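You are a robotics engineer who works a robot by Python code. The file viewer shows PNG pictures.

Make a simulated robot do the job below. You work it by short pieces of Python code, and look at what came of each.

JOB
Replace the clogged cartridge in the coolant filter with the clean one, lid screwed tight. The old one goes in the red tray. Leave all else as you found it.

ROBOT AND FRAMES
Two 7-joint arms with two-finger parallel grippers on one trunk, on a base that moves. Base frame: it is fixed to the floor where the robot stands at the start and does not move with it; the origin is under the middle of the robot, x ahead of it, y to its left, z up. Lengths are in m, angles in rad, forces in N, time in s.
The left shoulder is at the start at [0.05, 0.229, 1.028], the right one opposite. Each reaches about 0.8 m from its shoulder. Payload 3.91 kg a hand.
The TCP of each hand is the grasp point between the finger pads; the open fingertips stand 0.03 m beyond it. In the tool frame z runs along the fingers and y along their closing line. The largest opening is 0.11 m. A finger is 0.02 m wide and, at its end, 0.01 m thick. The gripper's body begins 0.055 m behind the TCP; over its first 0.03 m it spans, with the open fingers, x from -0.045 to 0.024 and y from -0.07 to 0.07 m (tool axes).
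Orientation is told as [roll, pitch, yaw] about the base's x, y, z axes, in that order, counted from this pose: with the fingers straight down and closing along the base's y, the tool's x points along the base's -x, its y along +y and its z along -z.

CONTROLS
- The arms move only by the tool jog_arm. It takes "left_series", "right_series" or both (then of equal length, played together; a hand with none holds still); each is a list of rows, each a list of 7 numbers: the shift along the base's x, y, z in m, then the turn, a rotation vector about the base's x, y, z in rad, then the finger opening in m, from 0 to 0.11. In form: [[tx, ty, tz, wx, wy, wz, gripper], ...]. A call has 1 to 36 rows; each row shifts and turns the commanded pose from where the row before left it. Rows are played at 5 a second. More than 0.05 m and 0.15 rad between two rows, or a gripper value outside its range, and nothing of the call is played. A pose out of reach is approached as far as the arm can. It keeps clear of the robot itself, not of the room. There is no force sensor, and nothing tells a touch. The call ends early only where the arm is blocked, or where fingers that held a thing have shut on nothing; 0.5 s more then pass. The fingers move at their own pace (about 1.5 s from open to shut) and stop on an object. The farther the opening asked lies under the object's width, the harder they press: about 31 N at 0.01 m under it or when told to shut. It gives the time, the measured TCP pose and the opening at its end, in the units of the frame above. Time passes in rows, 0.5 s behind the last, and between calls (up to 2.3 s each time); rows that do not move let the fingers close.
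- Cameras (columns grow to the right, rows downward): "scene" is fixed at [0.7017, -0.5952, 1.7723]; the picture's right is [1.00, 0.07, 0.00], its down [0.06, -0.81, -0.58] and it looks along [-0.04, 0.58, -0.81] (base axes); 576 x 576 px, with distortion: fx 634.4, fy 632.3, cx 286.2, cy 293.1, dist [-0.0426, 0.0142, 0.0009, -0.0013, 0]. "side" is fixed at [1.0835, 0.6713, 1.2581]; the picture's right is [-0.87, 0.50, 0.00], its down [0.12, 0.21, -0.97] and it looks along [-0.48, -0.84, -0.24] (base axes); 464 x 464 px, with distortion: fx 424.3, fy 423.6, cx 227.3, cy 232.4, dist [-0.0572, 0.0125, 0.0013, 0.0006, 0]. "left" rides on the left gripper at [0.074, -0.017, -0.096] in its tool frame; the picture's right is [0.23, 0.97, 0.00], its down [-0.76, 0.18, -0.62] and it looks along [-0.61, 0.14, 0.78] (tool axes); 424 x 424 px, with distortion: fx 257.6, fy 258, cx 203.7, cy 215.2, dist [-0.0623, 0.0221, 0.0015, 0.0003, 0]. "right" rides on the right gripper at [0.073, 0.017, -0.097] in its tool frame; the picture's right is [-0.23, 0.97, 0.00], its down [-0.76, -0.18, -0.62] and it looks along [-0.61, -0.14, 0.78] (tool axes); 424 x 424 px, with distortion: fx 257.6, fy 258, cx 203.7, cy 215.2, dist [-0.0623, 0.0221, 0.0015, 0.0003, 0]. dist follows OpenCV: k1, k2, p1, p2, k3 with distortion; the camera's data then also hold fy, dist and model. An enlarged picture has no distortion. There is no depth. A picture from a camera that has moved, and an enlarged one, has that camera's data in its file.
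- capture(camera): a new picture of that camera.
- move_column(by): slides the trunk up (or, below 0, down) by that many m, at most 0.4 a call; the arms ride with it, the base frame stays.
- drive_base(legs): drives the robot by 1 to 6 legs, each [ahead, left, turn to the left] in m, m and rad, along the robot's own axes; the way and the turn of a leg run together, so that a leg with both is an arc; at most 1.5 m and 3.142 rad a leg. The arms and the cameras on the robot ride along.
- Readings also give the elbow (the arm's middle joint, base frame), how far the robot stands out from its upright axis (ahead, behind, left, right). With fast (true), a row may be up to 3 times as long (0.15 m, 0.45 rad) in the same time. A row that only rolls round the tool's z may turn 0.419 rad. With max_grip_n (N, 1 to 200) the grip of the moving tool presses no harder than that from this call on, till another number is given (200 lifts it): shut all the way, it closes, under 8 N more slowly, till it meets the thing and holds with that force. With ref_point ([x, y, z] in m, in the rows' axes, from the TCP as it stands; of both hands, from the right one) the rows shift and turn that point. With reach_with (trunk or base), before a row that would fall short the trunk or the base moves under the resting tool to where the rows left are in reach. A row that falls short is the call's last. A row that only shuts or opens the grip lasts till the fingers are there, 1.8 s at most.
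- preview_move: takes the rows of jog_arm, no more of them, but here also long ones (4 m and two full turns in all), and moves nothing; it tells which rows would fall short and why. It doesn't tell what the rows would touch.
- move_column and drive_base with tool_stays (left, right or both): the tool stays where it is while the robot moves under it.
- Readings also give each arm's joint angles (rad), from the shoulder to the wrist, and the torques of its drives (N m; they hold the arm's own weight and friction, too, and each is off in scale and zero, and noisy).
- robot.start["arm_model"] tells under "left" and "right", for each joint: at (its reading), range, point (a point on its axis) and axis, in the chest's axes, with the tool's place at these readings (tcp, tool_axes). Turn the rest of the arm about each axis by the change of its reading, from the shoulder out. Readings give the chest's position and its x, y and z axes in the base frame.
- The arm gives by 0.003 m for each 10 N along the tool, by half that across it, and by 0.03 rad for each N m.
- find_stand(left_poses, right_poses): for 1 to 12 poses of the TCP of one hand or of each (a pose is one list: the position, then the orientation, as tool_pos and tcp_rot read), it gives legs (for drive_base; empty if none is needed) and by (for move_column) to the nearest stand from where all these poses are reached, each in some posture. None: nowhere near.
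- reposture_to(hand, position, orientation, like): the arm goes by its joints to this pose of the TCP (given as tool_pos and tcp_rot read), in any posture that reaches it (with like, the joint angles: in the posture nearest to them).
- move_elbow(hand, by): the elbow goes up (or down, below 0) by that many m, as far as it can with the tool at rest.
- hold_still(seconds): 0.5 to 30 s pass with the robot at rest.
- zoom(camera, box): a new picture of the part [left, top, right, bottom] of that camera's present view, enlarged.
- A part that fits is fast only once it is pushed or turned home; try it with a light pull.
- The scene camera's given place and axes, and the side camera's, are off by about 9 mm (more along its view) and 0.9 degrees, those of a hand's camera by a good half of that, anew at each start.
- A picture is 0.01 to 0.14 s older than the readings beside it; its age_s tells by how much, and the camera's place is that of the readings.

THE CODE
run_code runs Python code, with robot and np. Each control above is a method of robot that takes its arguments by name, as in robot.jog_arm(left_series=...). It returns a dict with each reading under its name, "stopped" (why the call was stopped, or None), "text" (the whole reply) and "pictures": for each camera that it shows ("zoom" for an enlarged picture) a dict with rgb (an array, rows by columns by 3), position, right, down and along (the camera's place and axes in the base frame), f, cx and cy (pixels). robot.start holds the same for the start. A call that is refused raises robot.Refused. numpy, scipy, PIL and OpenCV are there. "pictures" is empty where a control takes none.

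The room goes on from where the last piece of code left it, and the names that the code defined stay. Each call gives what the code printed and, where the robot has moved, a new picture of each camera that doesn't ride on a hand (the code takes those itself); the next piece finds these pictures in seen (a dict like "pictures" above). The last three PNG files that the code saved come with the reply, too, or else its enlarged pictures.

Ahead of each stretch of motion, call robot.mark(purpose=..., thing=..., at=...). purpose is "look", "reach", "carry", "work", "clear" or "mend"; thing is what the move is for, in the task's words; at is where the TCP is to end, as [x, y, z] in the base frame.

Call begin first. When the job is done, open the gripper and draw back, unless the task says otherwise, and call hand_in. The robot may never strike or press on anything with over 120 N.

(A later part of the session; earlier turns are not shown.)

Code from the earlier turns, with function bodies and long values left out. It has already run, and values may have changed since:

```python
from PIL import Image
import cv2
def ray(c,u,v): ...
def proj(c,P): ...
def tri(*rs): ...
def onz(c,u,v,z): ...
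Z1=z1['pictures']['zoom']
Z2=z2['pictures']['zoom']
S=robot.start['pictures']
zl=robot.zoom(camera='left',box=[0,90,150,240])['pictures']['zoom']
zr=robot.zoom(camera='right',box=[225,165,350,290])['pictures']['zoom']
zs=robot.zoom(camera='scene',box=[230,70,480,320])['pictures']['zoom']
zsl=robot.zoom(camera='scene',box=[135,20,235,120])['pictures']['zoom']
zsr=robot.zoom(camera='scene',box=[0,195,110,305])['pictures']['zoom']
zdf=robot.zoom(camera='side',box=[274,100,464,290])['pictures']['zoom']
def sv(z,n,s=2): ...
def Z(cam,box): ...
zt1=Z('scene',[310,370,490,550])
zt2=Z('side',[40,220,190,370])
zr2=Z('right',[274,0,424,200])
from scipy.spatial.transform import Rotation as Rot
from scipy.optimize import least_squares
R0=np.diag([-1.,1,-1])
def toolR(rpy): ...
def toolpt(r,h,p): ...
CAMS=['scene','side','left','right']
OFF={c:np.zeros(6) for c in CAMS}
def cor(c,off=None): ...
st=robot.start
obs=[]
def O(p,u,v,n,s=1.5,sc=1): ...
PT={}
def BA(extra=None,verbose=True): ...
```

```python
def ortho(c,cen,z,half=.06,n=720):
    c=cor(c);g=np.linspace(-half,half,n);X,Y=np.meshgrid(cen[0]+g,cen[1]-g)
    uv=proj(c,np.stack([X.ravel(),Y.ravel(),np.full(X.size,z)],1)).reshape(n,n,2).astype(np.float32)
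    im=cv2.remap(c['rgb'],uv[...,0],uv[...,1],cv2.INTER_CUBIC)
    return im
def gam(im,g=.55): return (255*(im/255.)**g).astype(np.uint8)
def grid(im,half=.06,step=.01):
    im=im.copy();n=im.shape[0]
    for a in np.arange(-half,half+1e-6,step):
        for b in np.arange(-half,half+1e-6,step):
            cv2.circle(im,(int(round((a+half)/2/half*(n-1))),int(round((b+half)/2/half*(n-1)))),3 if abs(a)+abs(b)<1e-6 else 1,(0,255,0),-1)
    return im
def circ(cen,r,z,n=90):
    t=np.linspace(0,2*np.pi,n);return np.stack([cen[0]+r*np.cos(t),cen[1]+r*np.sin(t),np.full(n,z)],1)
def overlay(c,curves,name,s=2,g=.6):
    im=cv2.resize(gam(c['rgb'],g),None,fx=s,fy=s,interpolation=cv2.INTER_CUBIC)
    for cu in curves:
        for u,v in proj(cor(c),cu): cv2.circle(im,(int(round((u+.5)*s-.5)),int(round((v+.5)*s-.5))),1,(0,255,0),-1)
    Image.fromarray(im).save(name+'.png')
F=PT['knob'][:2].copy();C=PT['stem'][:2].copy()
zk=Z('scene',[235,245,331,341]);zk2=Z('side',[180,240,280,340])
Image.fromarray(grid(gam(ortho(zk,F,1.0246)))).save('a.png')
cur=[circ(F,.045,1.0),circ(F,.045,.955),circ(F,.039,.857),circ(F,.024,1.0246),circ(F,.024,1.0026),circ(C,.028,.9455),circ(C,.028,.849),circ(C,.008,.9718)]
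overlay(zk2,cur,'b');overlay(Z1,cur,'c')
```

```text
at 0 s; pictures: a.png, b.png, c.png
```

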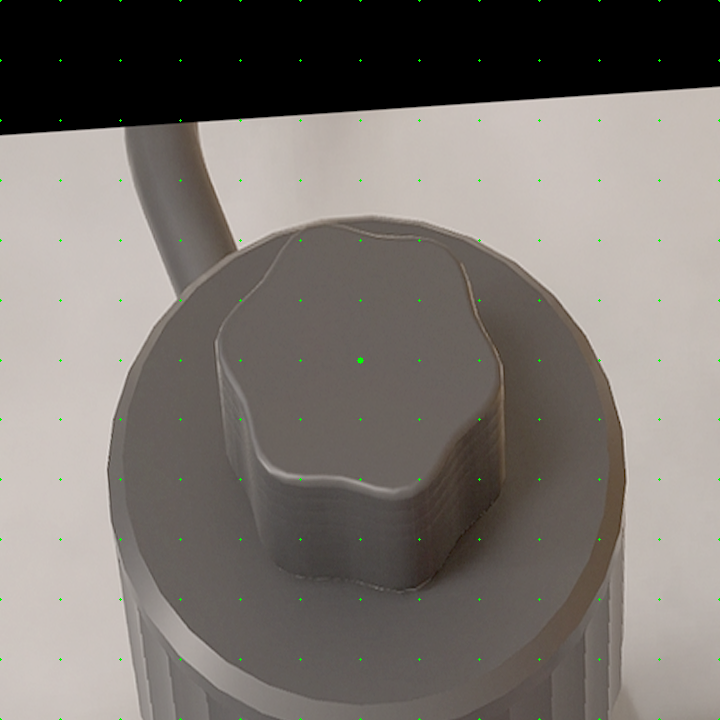

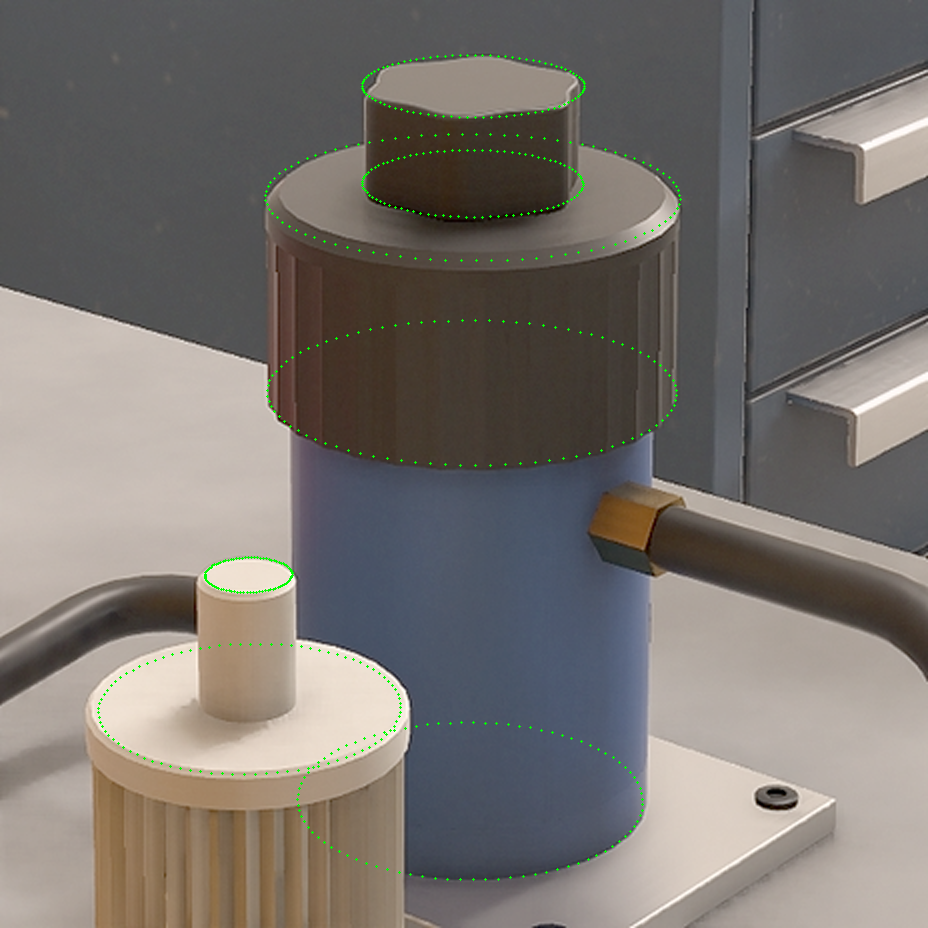

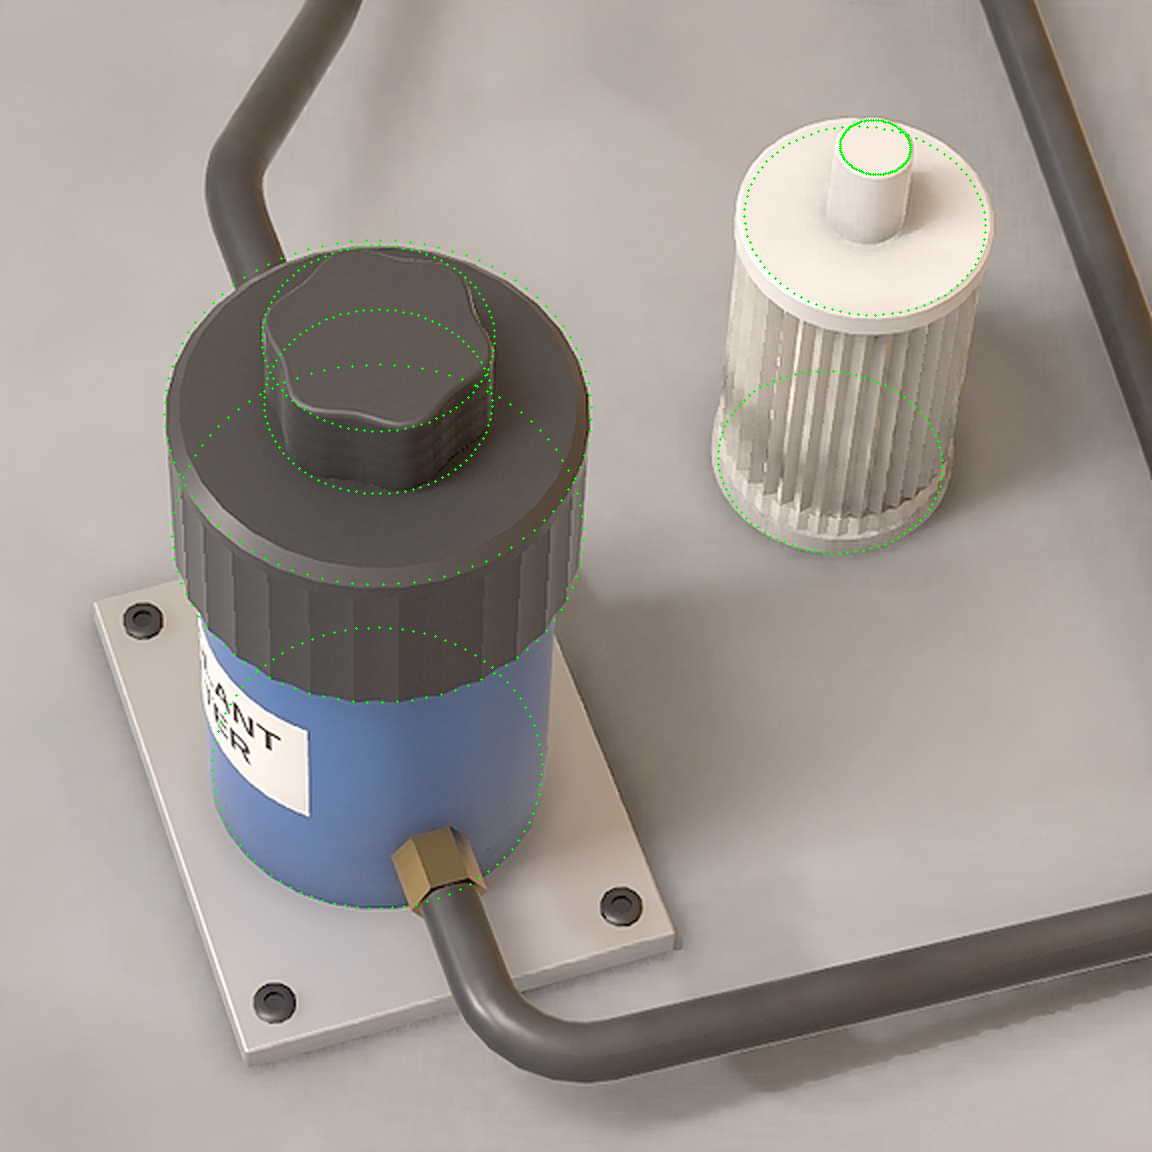

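```python
sc=cor(S['scene']);sd=cor(S['side']);rc=cor(S['right']);lc=cor(S['left'])
a=cor(zt1);b=cor(zt2)
T=[]
for (u,v),(u2,v2) in (((97,238),(796,460)),((875,155),(303,603)),((1066,822),(131,466)),((203,925),(590,351))):
    p,e=tri(ray(a,u/2,v/2),ray(b,u2/2,v2/2));print(p,e);T.append(p)
TC=np.mean(T,0);print('tray',TC)
th=np.arctan2(*(PT['tD']-PT['tA'])[[1,0]]);U=np.array([np.cos(th),np.sin(th)]);V=np.array([-np.sin(th),np.cos(th)])
uv=lambda p:np.array([p[:2]@U,p[:2]@V])
print(th,uv(PT['tA']),uv(F),uv(C),uv(TC))
for z in (.3,.4,.5): print('knee',z,onz(sc,106,338,z),onz(sc,80,450,z))
print('toes',onz(sc,75,415,0.02),onz(sc,52,507,0.02))
print('machine foot',uv(onz(sc,45,319,0)),uv(onz(sc,148,293,0)))
print('leg foot',uv(onz(rc,262,32,0)),uv(onz(rc,142,122,0)))
print('table far corner',uv(onz(b,346,131,.848)))
y0=np.radians(-8.5)
LP=[[*F,1.034,0,0,y0],[*F,1.11,0,0,y0+3],[*F,1.11,0,0,y0+4.7]]
RP=[[*F,.99,0,0,0],[*F,1.14,0,0,0],[*TC[:2],.98,0,0,0],[*C,.98,0,0,0],[*C,1.14,0,0,0]]
r=robot.find_stand(left_poses=LP,right_poses=RP);print(r['text'])
sv(Z('side',[300,260,464,464]),'a');sv(Z('scene',[0,280,260,540]),'b',1)
```

```text
[ 0.7457 -0.1881  0.8847] [0.0006, 0.0006]
[ 0.9349 -0.1539  0.8845] [0.0004, 0.0004]
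[ 0.9646 -0.3132  0.882 ] [0.0001, 0.0001]
[ 0.774  -0.3481  0.8831] [0.0002, 0.0002]
tray [ 0.8548 -0.2508  0.8836]
0.37260635462096836 [0.4161 0.0068] [ 0.6139 -0.2724] [ 0.7505 -0.2166] [ 0.7048 -0.5448]
knee 0.3 [0.1777 0.2451 0.3   ] [ 0.1846 -0.0704  0.3   ]
knee 0.4 [0.2136 0.1879 0.4   ] [ 0.2201 -0.1061  0.4   ]
knee 0.5 [0.2496 0.1308 0.5   ] [ 0.2556 -0.1418  0.5   ]
toes [0.044  0.1357 0.02  ] [ 0.0481 -0.1367  0.02  ]
machine foot [0.0343 0.4967] [0.3801 0.4976]
leg foot [ 0.4484 -0.0384] [ 0.448  -0.6926]
table far corner [ 0.4134 -0.7496]
legs: [[0.225, -0.15, 0.0], [0.0, 0.0, 0.524]]
by: 0.2
at 0 s; pictures: scene, side, a.png, b.png
```

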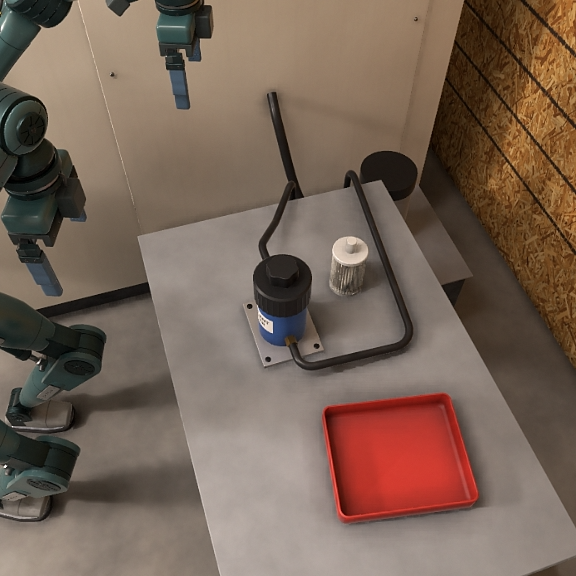

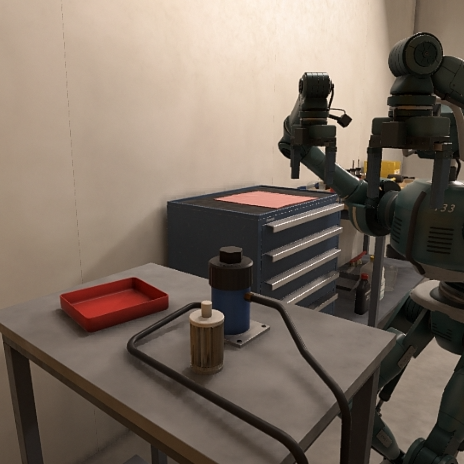

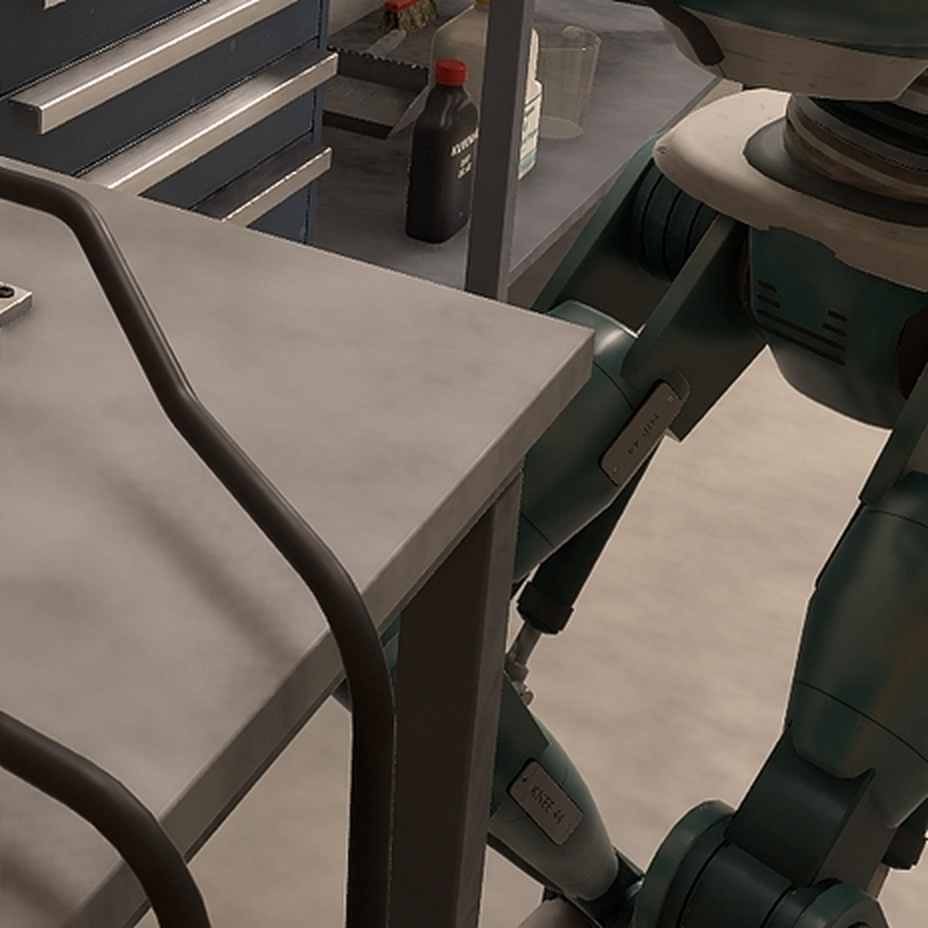

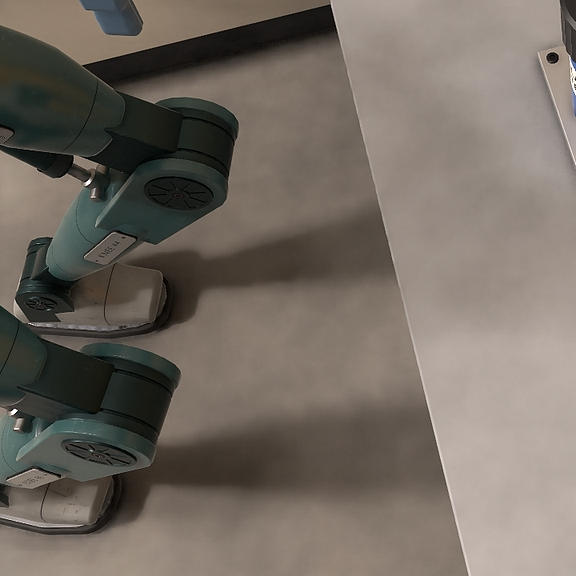

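```python
AM=robot.start['arm_model']
def FK(h,q,full=False):
    m=AM[h];R=np.eye(3);t=np.zeros(3);pts=[]
    for i in range(7):
        a=np.array(m['axis'][i]);a/=np.linalg.norm(a);p=np.array(m['point'][i])
        pts.append(R@p+t)
        Ri=Rot.from_rotvec(a*(q[i]-m['at'][i])).as_matrix()
        t=R@(p-Ri@p)+t;R=R@Ri
    out=(R@np.array(m['tcp'])+t,R@np.array(m['tool_axes']).T)
    return out+(pts,) if full else out
def IK(h,base,cz,p,yaw,q0):
    Rb=Rot.from_euler('z',base[2]).as_matrix()
    pc=Rb.T@(np.array(p)-[base[0],base[1],cz]);Rc=Rb.T@toolR([0,0,yaw])
    rg=np.array(AM[h]['range']);q0=np.clip(q0,rg[:,0]+1e-3,rg[:,1]-1e-3)
    def f(q):
        P,R=FK(h,q);return np.r_[(P-pc)*100,Rot.from_matrix(R@Rc.T).as_rotvec()*30,(q-q0)[:6]*.2]
    s=least_squares(f,q0,bounds=(rg[:,0],rg[:,1]))
    return s.x,np.linalg.norm(s.fun[:6])
for h in ('left','right'):
    for e in (0.035,.3,.6,.9,1.4):
        q=np.array(AM[h]['at']);q[3]=e;pts=FK(h,q,True)[2];print(h,e,np.linalg.norm(pts[5]-pts[1]))
TP=np.array([0.835,-0.254])
for (u,v,hd) in ((.155,-.222,.524),(.19,-.22,.45),(.2,-.25,.45),(.19,-.2,.373)):
    base=[*(u*U+v*V),hd];print('base',np.round(base,3))
    cz=1.228
    q=np.array(AM['left']['at'])
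    for p,y in (([*F,1.034],y0),([*F,1.10],y0+2),([.58,.2,1.12],y0+2)):
        q,e=IK('left',base,cz,p,y,q);print(' L',np.round(q,2),round(e,2))
    q=np.array(AM['right']['at'])
    for p,y in (([*F,.99],.4),([*F,1.13],.4),([*TP,.98],.4),([*C,.98],.4),([*C,1.13],.4)):
        q,e=IK('right',base,cz,p,y,q);print(' R',np.round(q,2),round(e,2))
```

```text
left 0.035 0.6106004942594699
left 0.3 0.6091065890046634
left 0.6 0.5945415126026427
left 0.9 0.5666283302802207
left 1.4 0.4922783708697354
right 0.035 0.6105998194735347
right 0.3 0.6091242969598867
right 0.6 0.5945796587644145
right 0.9 0.5666860794075221
right 1.4 0.49236576131413157
base [ 0.225 -0.15   0.524]
 L [ 1.81 -0.18 -1.91  1.19 -1.2   1.32 -2.53] 0.0
 L [ 1.91 -0.17 -1.83  1.17 -1.13  1.43 -0.56] 0.0
 L [ 2.03  0.51 -1.95  1.61 -1.18  1.43 -0.82] 0.0
 R [ 1.68  0.58 -1.86  1.79 -1.53  1.33 -1.83] 0.0
 R [ 1.91  0.59 -1.71  1.75 -1.29  1.57 -1.87] 0.0
 R [ 1.69  1.12 -1.92  1.56 -1.51  1.33 -2.58] 0.0
 R [ 1.57  0.19 -1.81  0.94 -1.42  1.38 -2.28] 0.0
 R [ 1.81  0.18 -1.72  0.91 -1.32  1.63 -2.3 ] 0.0
base [ 0.257 -0.136  0.45 ]
 L [ 1.83 -0.04 -1.89  1.44 -1.26  1.29 -2.34] 0.0
 L [ 1.94 -0.02 -1.81  1.42 -1.17  1.4  -0.37] 0.0
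 L [ 2.06  0.69 -1.93  1.84 -1.22  1.45 -0.68] 0.0
 R [ 1.67  0.51 -1.85  1.85 -1.55  1.33 -1.76] 0.0
 R [ 1.9   0.52 -1.68  1.82 -1.28  1.56 -1.81] 0.0
 R [ 1.69  1.09 -1.91  1.66 -1.54  1.33 -2.54] 0.0
 R [ 1.58  0.16 -1.8   1.06 -1.45  1.38 -2.2 ] 0.0
 R [ 1.81  0.15 -1.69  1.03 -1.33  1.62 -2.22] 0.0
base [ 0.277 -0.16   0.45 ]
 L [ 1.84  0.06 -1.89  1.57 -1.29  1.28 -2.31] 0.0
 L [ 1.95  0.08 -1.81  1.55 -1.19  1.39 -0.35] 0.0
 L [ 2.07  0.79 -1.93  1.89 -1.24  1.48 -0.72] 0.0
 R [ 1.67  0.42 -1.84  1.83 -1.54  1.33 -1.7 ] 0.0
 R [ 1.9   0.44 -1.66  1.8  -1.27  1.56 -1.75] 0.0
 R [ 1.68  1.06 -1.9   1.73 -1.55  1.33 -2.43] 0.0
 R [ 1.57  0.08 -1.79  1.03 -1.46  1.38 -2.15] 0.0
 R [ 1.8   0.08 -1.67  1.   -1.33  1.63 -2.18] 0.0
base [ 0.25  -0.117  0.373]
 L [ 1.83 -0.01 -1.9   1.46 -1.26  1.29 -2.28] 0.0
 L [ 1.94  0.01 -1.81  1.44 -1.17  1.4  -0.31] 0.0
 L [ 2.07  0.75 -1.93  1.91 -1.23  1.46 -0.6 ] 0.0
 R [ 1.67  0.46 -1.85  1.81 -1.54  1.33 -1.84] 0.0
 R [ 1.9   0.48 -1.68  1.78 -1.28  1.56 -1.89] 0.0
 R [ 1.67  0.99 -1.9   1.56 -1.51  1.33 -2.62] 0.0
 R [ 1.57  0.08 -1.8   0.99 -1.44  1.38 -2.27] 0.0
 R [ 1.81  0.08 -1.69  0.95 -1.32  1.63 -2.3 ] 0.0
at 0 s; pictures: none, as the robot has not moved
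```

```python
print('cab floor corner',onz(rc,99,31,0),onz(rc,32,103,0))
print(tri(ray(rc,99,31),(onz(rc,99,31,0),np.array([0,0,1.]))))
p=onz(rc,99,31,0);print(tri(ray(sd,260,218),(p,np.array([0,0,1.]))))
for z in (.95,1.0,1.05):print(onz(sd,260,218,z),onz(sd,339,195,z),onz(sd,167,201,z))
```

```text
cab floor corner [ 0.2748 -0.5181 -0.    ] [ 0.4556 -0.9593  0.    ]
(array([ 0.2748, -0.5181, -0.    ]), [0.0, 0.0])
(array([ 0.273 , -0.5168,  0.9572]), [0.0022, 0.0022])
[ 0.2518 -0.5438  0.95  ] [-0.379  -0.8029  0.95  ] [ 0.4034 -1.0396  0.95  ]
[ 0.3856 -0.3479  1.    ] [-0.1434 -0.5651  1.    ] [ 0.5127 -0.7636  1.    ]
[ 0.5194 -0.1519  1.05  ] [ 0.0921 -0.3274  1.05  ] [ 0.622  -0.4877  1.05  ]
at 0 s; pictures: none, as the robot has not moved
```

```python
def show(r):
    global last
    last=r
    print('t',r['t'],'stopped',r['stopped'])
    for h in ('left','right'):
        print(h,r[h+'_tool_pos'],r[h+'_tcp_rot'],r[h+'_width'],'q',r[h+'_joint angles'],'tau',r[h+'_joint torques'],'el',r[h+'_elbow'])
    print(r['robot x, y, heading'],r['chest position'])
robot.mark(purpose='reach',thing='lid of the coolant filter',at=[*map(float,F),1.034])
r=robot.move_column(by=0.18,tool_stays='both');show(r)
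if not r['stopped']:
    r=robot.drive_base(legs=[[0.2185,-0.185,0.43]]);show(r);print(r['text'])
```

```text
t 3.2 stopped None
left [0.5067, 0.2317, 1.1763] [-0.002, 0.0, -0.001] 0.11 q [2.185, 0.665, -2.007, 1.442, -1.1, 1.607, -2.461] tau [13.96, -2.48, 6.23, -2.16, 0.22, 0.16, -0.09] el [0.2627, 0.4051, 1.3472]
right [0.401, -0.1136, 1.166] [0.0, -0.001, -0.001] 0.1098 q [2.037, 0.614, -1.646, 1.854, -1.15, 1.651, -1.897] tau [10.92, 1.1, 5.43, -2.05, 0.14, 0.2, 0.0] el [0.288, -0.3907, 1.32]
[-0.0013, -0.0022, 0.001] [-0.0, 0.0007, 1.206]
t 9.8 stopped stopped in leg 1: the robot was blocked (the scanner: something stands in the base's way); the commanded pose is now the measured one
left [0.6136, 0.2874, 1.1777] [0.0, 0.001, 0.397] 0.11 q [2.187, 0.665, -2.005, 1.442, -1.1, 1.607, -2.461] tau [13.47, -1.99, 6.13, -2.1, 0.13, 0.08, -0.04] el [0.3218, 0.3544, 1.3448]
right [0.6491, -0.0731, 1.1665] [0.001, -0.001, 0.397] 0.1098 q [2.039, 0.613, -1.644, 1.854, -1.15, 1.653, -1.897] tau [10.47, 0.85, 5.15, -1.83, 0.03, 0.12, 0.02] el [0.6508, -0.3702, 1.3249]
[0.2366, -0.1268, 0.398] [0.2359, -0.1227, 1.2065]
t: 9.8
left_tool_pos: [0.6136, 0.2874, 1.1777]
left_tcp_rot: [0.0, 0.001, 0.397]
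left_width: 0.11
left_joint angles: [2.187, 0.665, -2.005, 1.442, -1.1, 1.607, -2.461]
left_joint torques: [13.47, -1.99, 6.13, -2.1, 0.13, 0.08, -0.04]
left_elbow: [0.3218, 0.3544, 1.3448]
right_tool_pos: [0.6491, -0.0731, 1.1665]
right_tcp_rot: [0.001, -0.001, 0.397]
right_width: 0.1098
right_joint angles: [2.039, 0.613, -1.644, 1.854, -1.15, 1.653, -1.897]
right_joint torques: [10.47, 0.85, 5.15, -1.83, 0.03, 0.12, 0.02]
right_elbow: [0.6508, -0.3702, 1.3249]
trunk travel left (down, up): [-0.426, 0.077]
robot x, y, heading: [0.2366, -0.1268, 0.398]
stands out: [0.555, 0.295, 0.478, 0.45]
chest position: [0.2359, -0.1227, 1.2065]
chest axes: [[0.9228, 0.3853, 0.0], [-0.3853, 0.9228, 0.0], [0.0, 0.0, 1.0]]
stopped in leg 1: the robot was blocked (the scanner: something stands in the base's way); the commanded pose is now the measured one
at 10 s; pictures: scene, side
```

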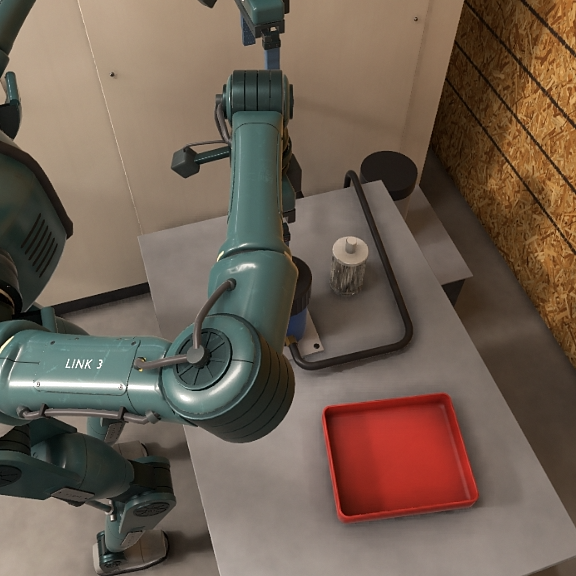

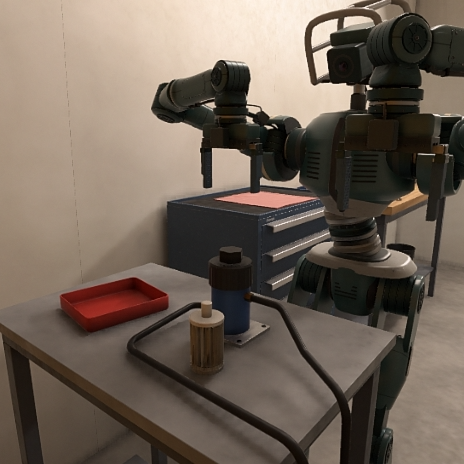

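```python
base=[0.2359,-0.1227,0.3955];cz=1.2065
q=np.array(last['right_joint angles'])
for p,y in (([*F,.99],.4),([*F,1.13],.4),([*TP,.98],.4),([*C,.98],.4),([*C,1.13],.4)):
    q,e=IK('right',base,cz,p,y,q);print(' R',np.round(q,2),round(e,2))
q=np.array(last['left_joint angles'])
for p,y in (([*F,1.034],y0),([*F,1.10],y0+2),([.58,.2,1.12],y0+2)):
    q,e=IK('left',base,cz,p,y,q);print(' L',np.round(q,2),round(e,2))
def CAP(c):
    p=robot.capture(camera=c)['pictures'][c];p['cam']=c;return p
r1=last
cr=CAP('right');cl=CAP('left')
cur=[circ(F,.045,.998),circ(F,.045,.954),circ(F,.024,1.0246),circ(C,.03,.9455),circ(C,.009,.9718),np.array([PT[k] for k in PT])]
overlay(cr,cur,'a');overlay(cl,cur,'b')
zf=Z('side',[180,130,300,290]);overlay(zf,[np.array([toolpt(last,'right',[x,y,.03]) for x in(-.01,.01) for y in(-.055,.055)])],'c')
```

```text
R [ 1.72  0.48 -1.84  1.78 -1.48  1.35 -1.88] 0.0
 R [ 1.95  0.49 -1.68  1.72 -1.23  1.59 -1.93] 0.0
 R [ 1.73  0.99 -1.91  1.52 -1.47  1.37 -2.64] 0.0
 R [ 1.61  0.08 -1.81  0.93 -1.4   1.41 -2.31] 0.0
 R [ 1.84  0.06 -1.71  0.84 -1.29  1.66 -2.36] 0.0
 L [ 1.88 -0.05 -1.91  1.37 -1.18  1.31 -2.37] 0.0
 L [ 1.98 -0.04 -1.83  1.34 -1.1   1.42 -0.4 ] 0.0
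 L [ 2.12  0.68 -1.95  1.8  -1.16  1.47 -0.67] 0.0
at 10 s; pictures: a.png, b.png, c.png
```

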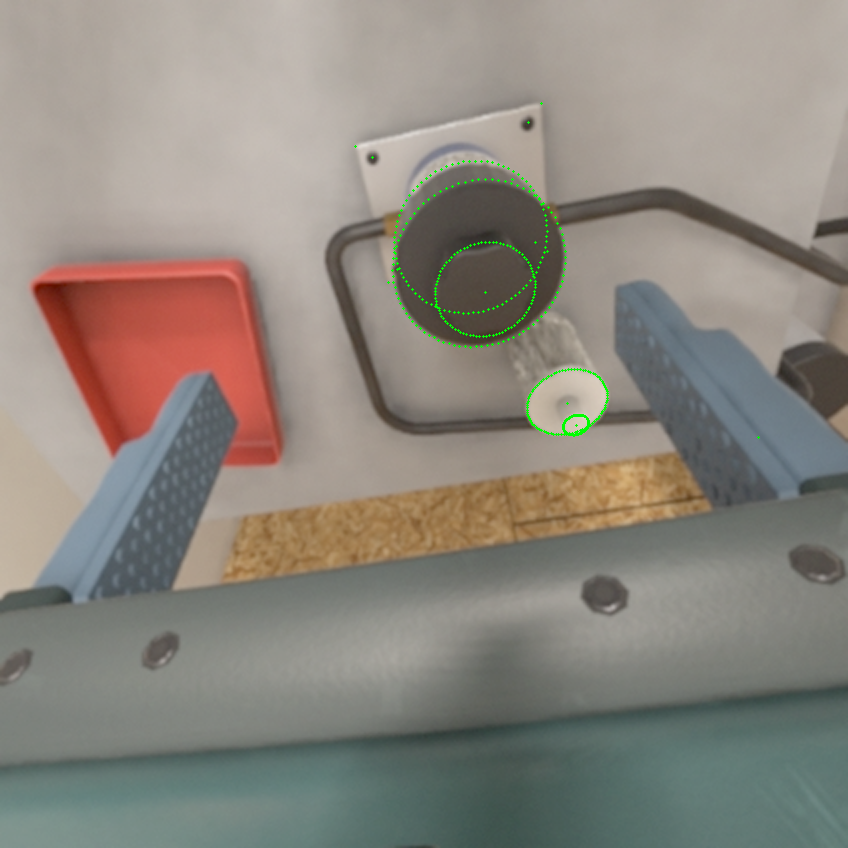

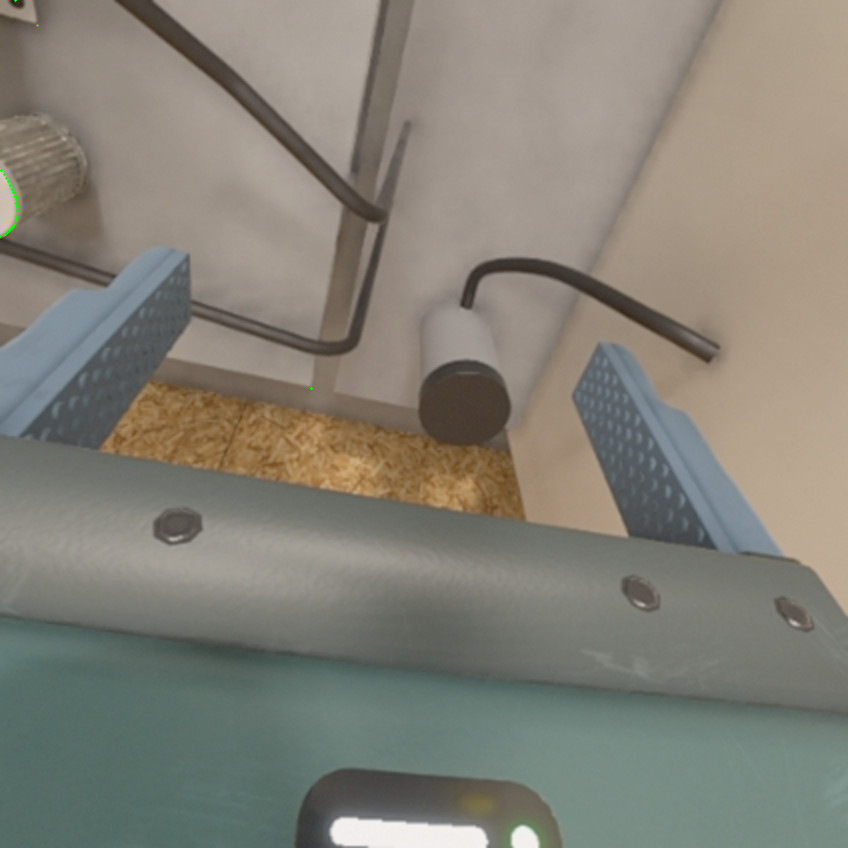

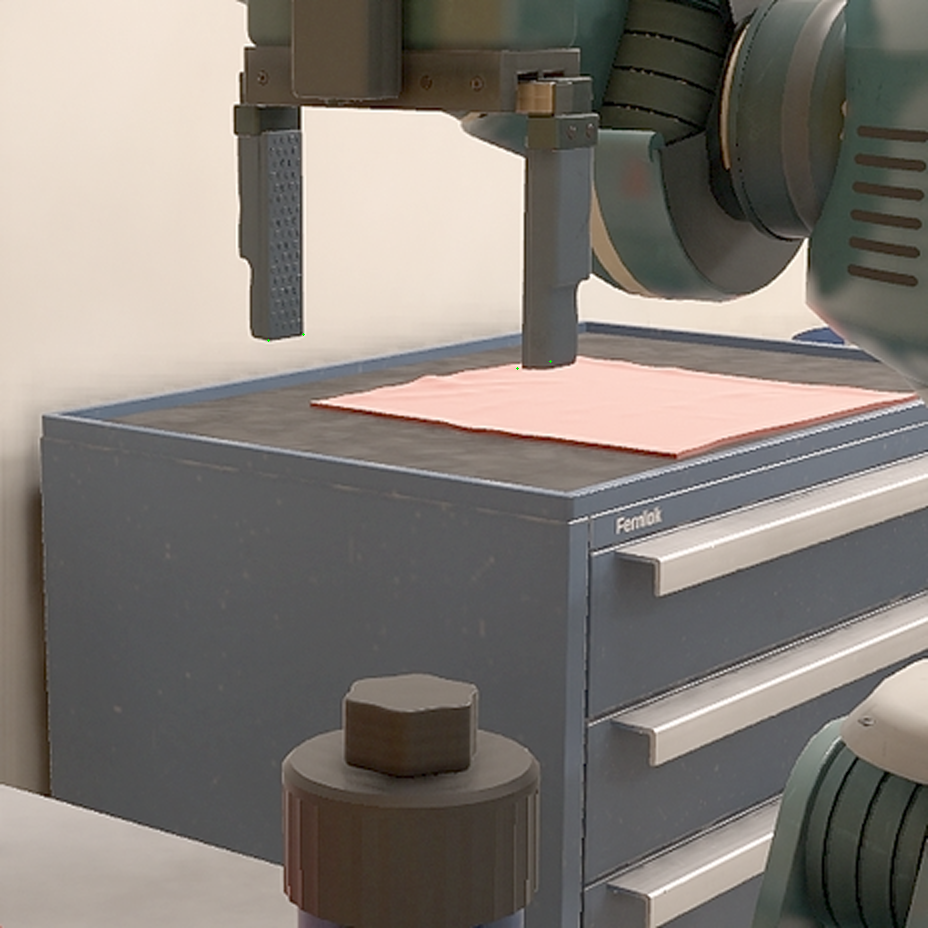

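```python
from scipy.interpolate import BSpline
cmd={h:np.r_[last[h+'_tool_pos'],last[h+'_tcp_rot'][2],0.11] for h in ('left','right')}  # x y z yaw width
def path(h,wps,n=None,step=.035,wstep=.12,blend=.03):
    P=[cmd[h].copy()]+[np.array(w,float) for w in wps]
    D=[P[0]]
    for i in range(1,len(P)-1):
        l0=np.linalg.norm((P[i]-P[i-1])[:3]);l1=np.linalg.norm((P[i+1]-P[i])[:3])
        a=P[i]+(P[i-1]-P[i])*min(.5,blend/max(l0,1e-9));b=P[i]+(P[i+1]-P[i])*min(.5,blend/max(l1,1e-9))
        for t in np.linspace(0,1,12): D.append((1-t)**2*a+2*t*(1-t)*P[i]+t*t*b)
    D=np.array(D+[P[-1]]);d=np.diff(D,axis=0)
    L=np.r_[0,np.cumsum(np.maximum(np.linalg.norm(d[:,:3],axis=1)/step,np.abs(d[:,3])/wstep)+1e-9)]
    if n is None: n=int(np.ceil(L[-1]))+2
    k=np.arange(n);w=np.minimum(1,np.minimum(k+1,n-k)/3.);s=np.r_[0,np.cumsum(w)]/w.sum()*L[-1]
    Q=np.stack([np.interp(s,L,D[:,j]) for j in range(5)],1);d=np.diff(Q,axis=0)
    return [[*map(float,d[i,:3]),0.,0.,float(d[i,3]),float(np.clip(Q[i+1,4],0,.11))] for i in range(n)]
def go(left=None,right=None,preview=False,n=None,kw={},**o):
    W={h:w for h,w in (('left',left),('right',right)) if w is not None}
    if n is None: n=max(len(path(h,w,**o)) for h,w in W.items())
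    A={h+'_series':path(h,w,n,**o) for h,w in W.items()}
    if preview:
        print(n,robot.preview_move(**A)['text']);return
    r=robot.jog_arm(**A,**kw)
    for h,w in W.items(): cmd[h]=np.array(w[-1],float)
    show(r)
    if r['stopped']:
        print(r['text'])
        for h in W: cmd[h][:4]=np.r_[r[h+'_tool_pos'],r[h+'_tcp_rot'][2]]
    return r
def mark(p,t,at): robot.mark(purpose=p,thing=t,at=[float(x) for x in at[:3]])
LW=[[*F,1.10,y0,.07],[*F,1.068,y0,.068]];RW=[[.73,-.28,1.12,.4,.11]]
go(LW,RW,preview=True)
```

```text
13 every row is in reach
at 10 s; pictures: scene, side
```

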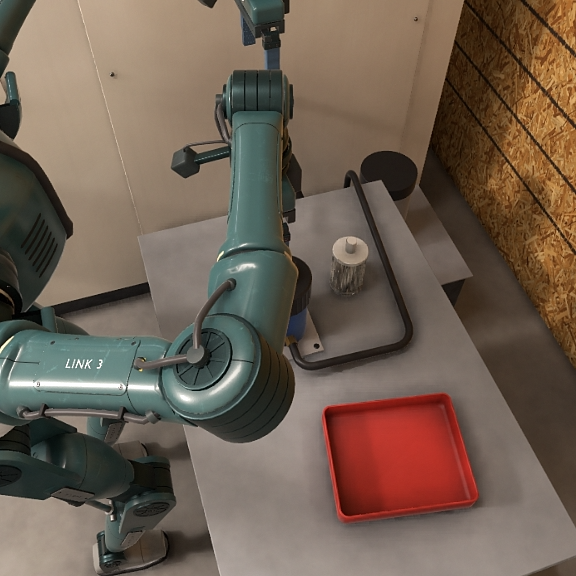

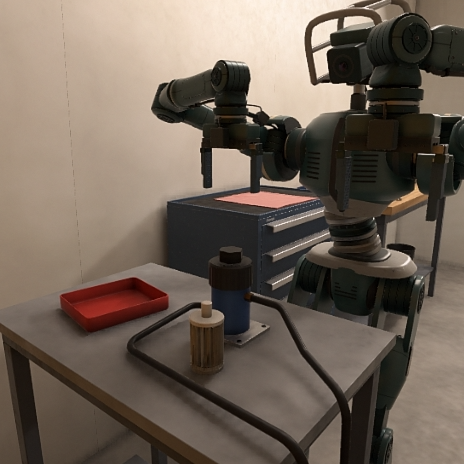

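```python
zr3=Z('right',[150,40,330,225])
mark('reach','lid of the coolant filter',[*F,1.034])
r=go(LW,RW);r2=r
def tips(r,h):
    w=r[h+'_width']/2
    return np.array([toolpt(r,h,[x,y,z]) for x in(-.01,.01) for y in(-w,w) for z in (.03,.02,.01,0)])
za=Z('side',[190,215,270,295]);zb=Z('scene',[235,200,335,300]);zc=Z('left',[110,70,310,270])
cur=[circ(F,.045,.998),circ(F,.024,1.0246),tips(r,'left')]
overlay(za,cur,'a');overlay(zb,cur,'b');overlay(zc,cur,'c')
```

```text
t 12.9 stopped None
left [0.6729, -0.032, 1.0658] [0.003, 0.006, -0.148] 0.0679 q [1.939, -0.058, -1.876, 1.335, -1.126, 1.365, -2.396] tau [13.76, 1.96, 6.16, -2.13, 0.12, 0.0, -0.04] el [0.4763, 0.1867, 1.3103]
right [0.7311, -0.2805, 1.1202] [0.001, -0.001, 0.397] 0.1098 q [1.99, 1.237, -1.716, 1.944, -1.351, 1.754, -2.424] tau [7.56, -2.26, 5.14, -0.93, 0.02, 0.21, 0.0] el [0.5807, -0.5341, 1.2509]
[0.2366, -0.1268, 0.398] [0.2358, -0.1227, 1.2061]
at 13 s; pictures: scene, side, a.png, b.png, c.png
```

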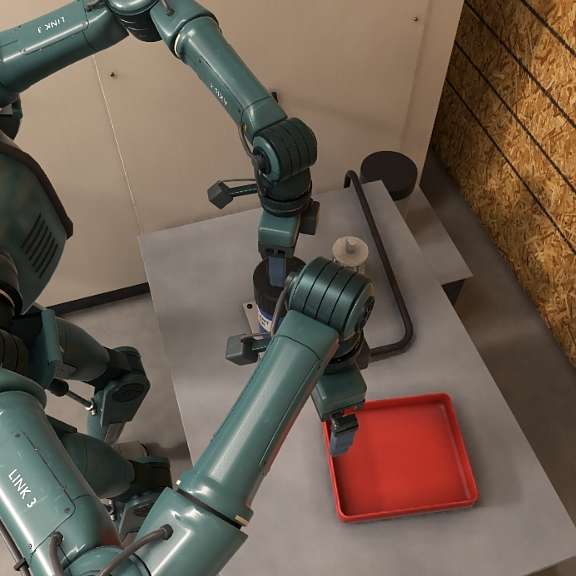

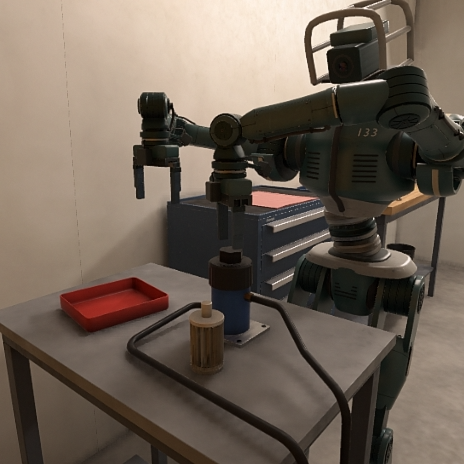

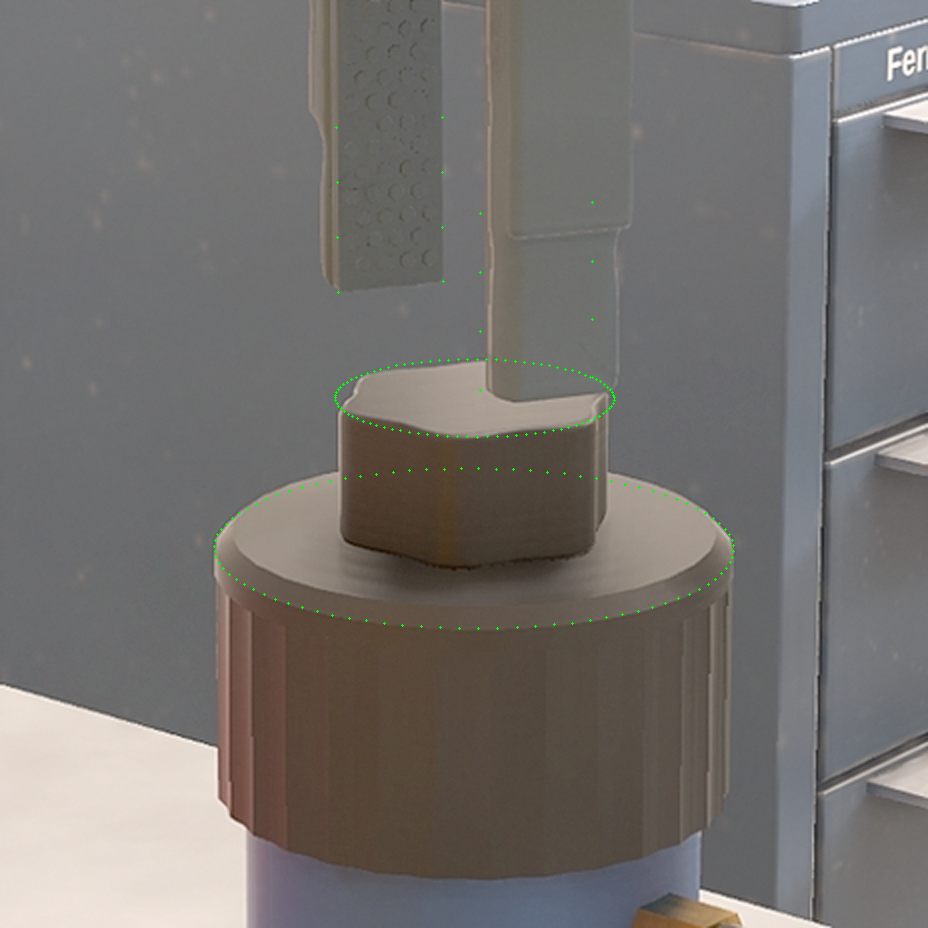

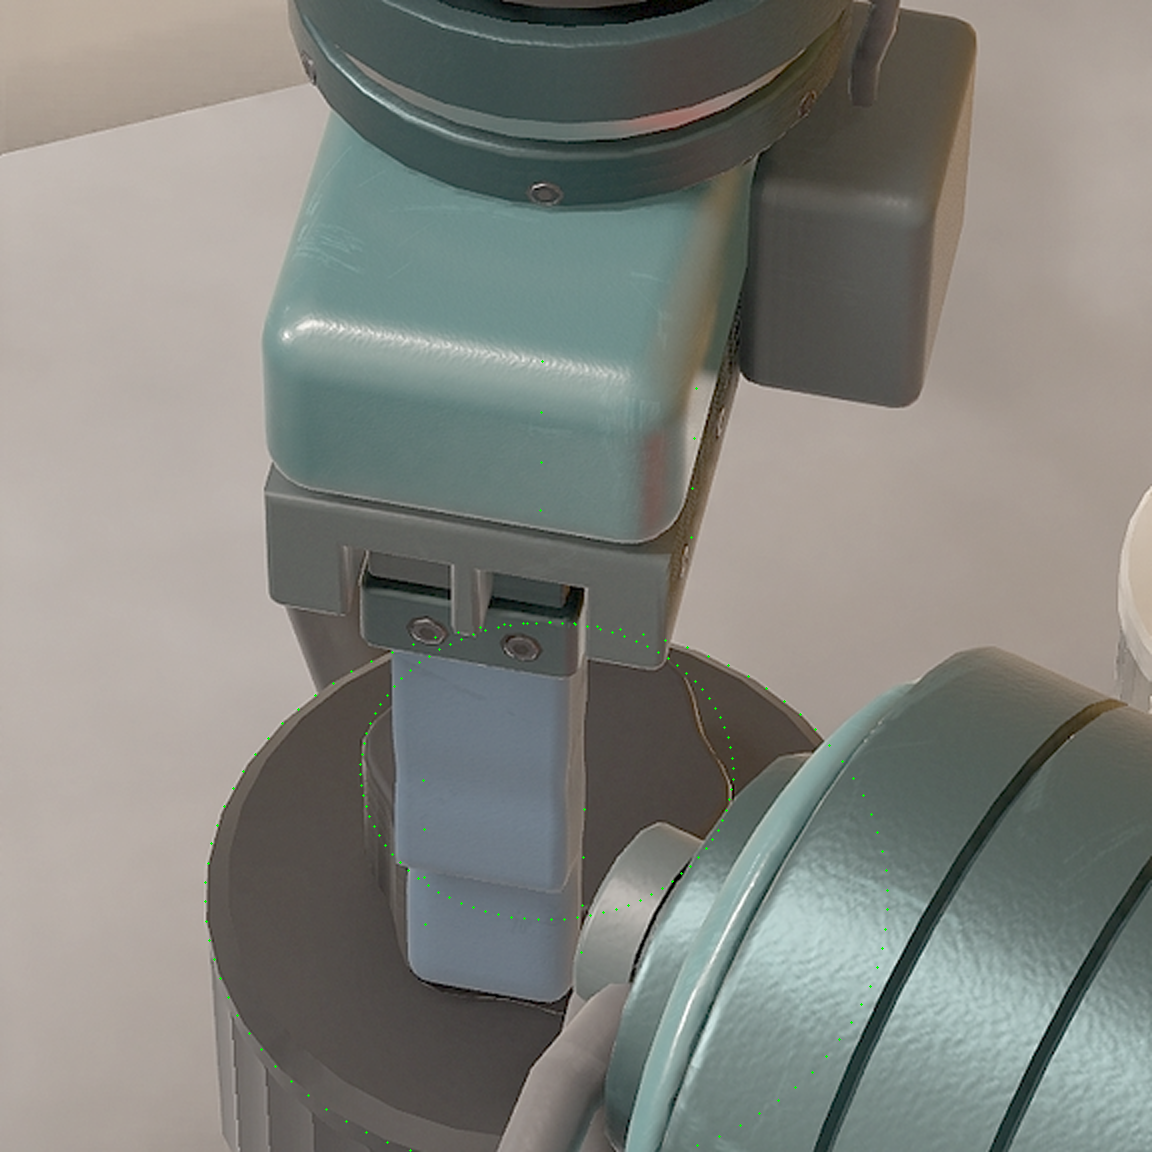

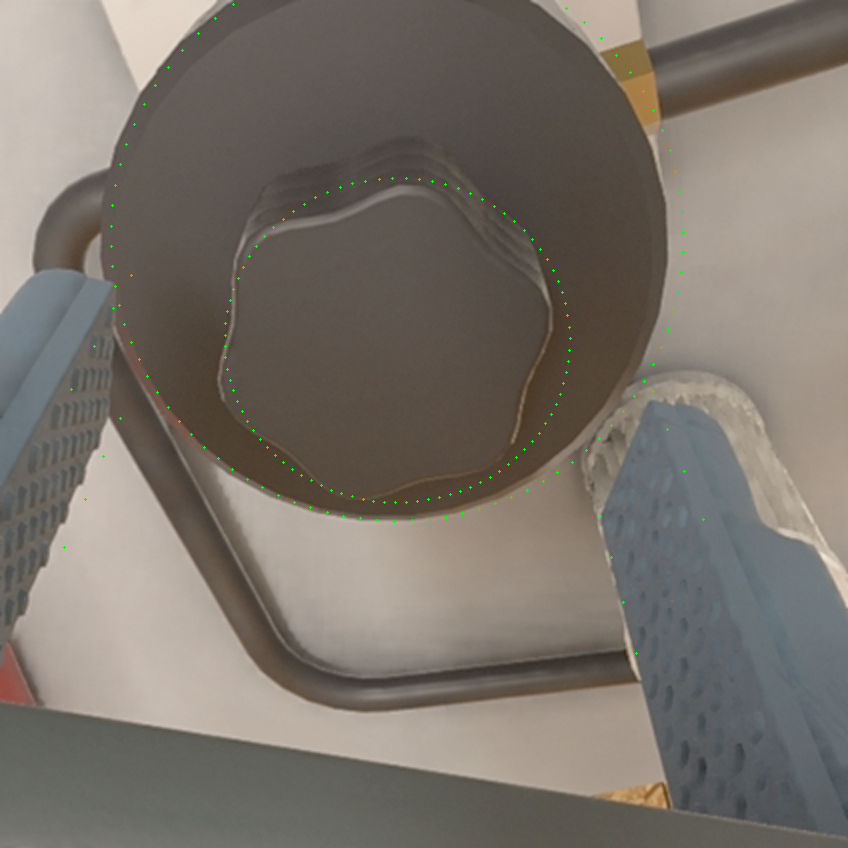

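```python
r=robot.capture(camera='left');print(r['text'])
p=r['pictures']['left'];p['cam']='left'
overlay(p,[circ(F,.045,.998),circ(F,.024,1.0246),tips(r,'left') if 'left_width' in r else tips(r2,'left'),np.array([PT[k] for k in PT])],'a')
overlay(zr3,[circ(F,.045,.998),circ(F,.024,1.0246),circ(C,.03,.9455),circ(C,.009,.9718),np.array([PT[k] for k in PT])],'b')
```

```text
taken
at 13 s; pictures: a.png, b.png
```

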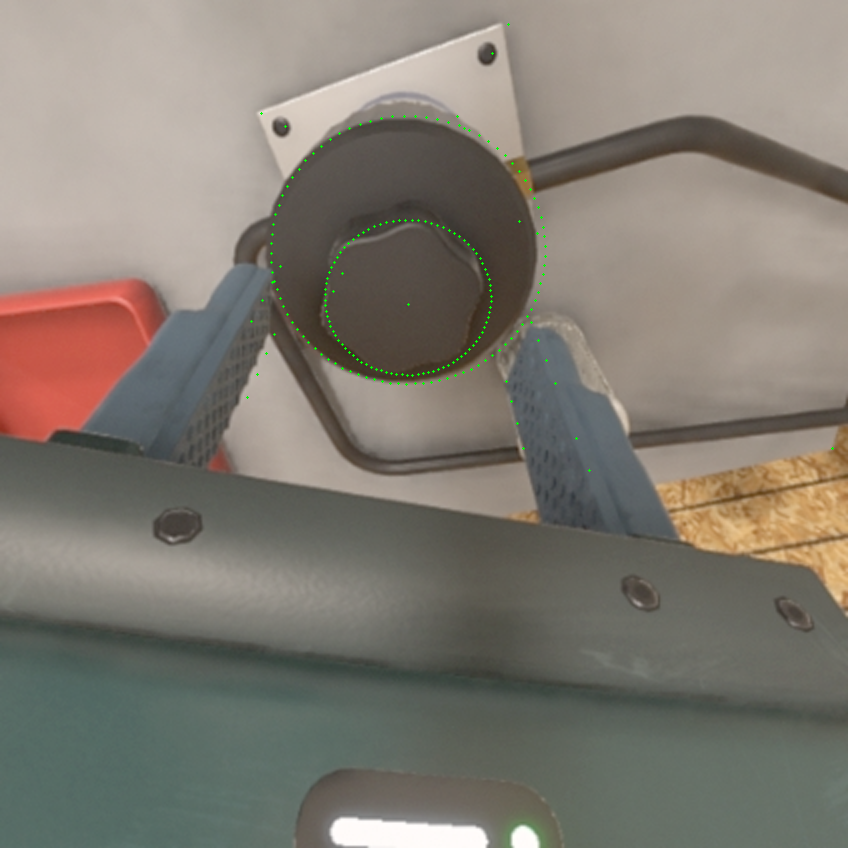

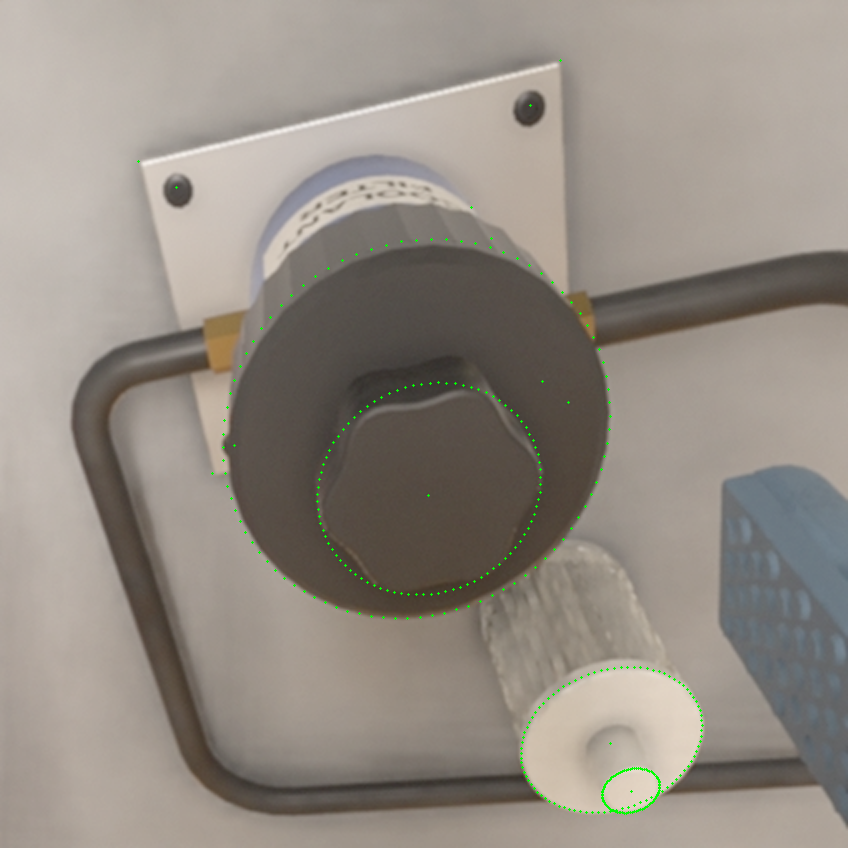

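```python
pl2=p
O(pl2,487,53,'bA',1,2);O(pl2,281,126,'bB',1,2);O(pl2,503,24,'pA',1,2);O(pl2,257,113,'pB',1,2)
O(zr3,529,108,'bA',1.5,2);O(zr3,178,190,'bB',1.5,2);O(zr3,559,63,'pA',1.5,2);O(zr3,140,163,'pB',1.5,2);O(zr3,215,475,'pC',1.5,2)
w=r2['left_width']/2
O(zc,112,350,toolpt(r2,'left',[0,-w,.03]),2.5,2);O(zc,625,460,toolpt(r2,'left',[0,w,.03]),2.5,2)
O(za,391,287,toolpt(r2,'left',[0,-w,.03]),2,2)
O(zf,286,337,toolpt(r1,'right',[0,-.055,.03]),1.5,2)
rim=[(zc,[(102,250),(110,165),(667,240),(650,340),(385,519),(250,480),(520,490),(140,370),(620,80)]),
     (zr3,[(430,245),(609,410),(228,460),(400,616),(300,290),(560,300),(280,575),(560,540)])]
crim=[(zr3,[(520,745),(625,659),(703,720),(590,811),(550,683),(670,782)]),(Z1,[(735,215),(994,222),(865,117)])]
def extra(off,P):
    r=[]
    for c,pts in rim:
        for u,v in pts: r.append((np.linalg.norm((onz(cor(c,off),u/2,v/2,P['knob'][2]-.0266)-P['knob'])[:2])-.0446)/.0007)
    for c,pts in crim:
        for u,v in pts: r.append((np.linalg.norm((onz(cor(c,off),u/2,v/2,P['ctop'][2]-.001)-P['ctop'])[:2])-.03)/.001)
    return r
BA(extra)
```

```text
cost 34.105647757435065 179
scene [ 0.0065  0.0001 -0.0015 -0.0153  0.0094  0.0058]
side [ 0.0022 -0.0024 -0.     -0.0032 -0.0013 -0.0018]
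left [ 0.0045  0.0074  0.0058 -0.0045 -0.0051 -0.0009]
right [ 0.0002 -0.0011  0.0035  0.0027  0.0001 -0.    ]
bA [0.6116 0.0052 0.8585] [0.0006 0.0006 0.0009]
bB [ 0.6513 -0.0973  0.8586] [0.0007 0.0007 0.001 ]
bC [ 0.7296 -0.0668  0.8585] [0.001  0.0011 0.001 ]
bD [0.6898 0.0349 0.8585] [0.001  0.001  0.0009]
ctop [0.7774 0.0705 0.9449] [0.0007 0.0008 0.001 ]
knob [ 0.6709 -0.031   1.0244] [0.0005 0.0004 0.0008]
lab1 [ 0.636  -0.0114  0.893 ] [0.0012 0.0008 0.0016]
lab2 [ 0.6363 -0.0112  0.9293] [0.0011 0.0008 0.0014]
pA [0.5993 0.011  0.8559] [0.0006 0.0006 0.0009]
pB [ 0.6465 -0.11    0.8559] [0.0007 0.0007 0.001 ]
pC [ 0.7427 -0.0729  0.8557] [0.0009 0.0008 0.001 ]
pD [0.696  0.0474 0.856 ] [0.001  0.001  0.0009]
stem [0.7775 0.0704 0.9711] [0.0007 0.0008 0.001 ]
tA [0.384  0.1577 0.847 ] [0.001  0.0013 0.0018]
tD [0.8476 0.3375 0.8469] [0.0018 0.0021 0.0018]
[(45, array([ 1.7, -0.2]))]
at 13 s; pictures: none, as the robot has not moved
```

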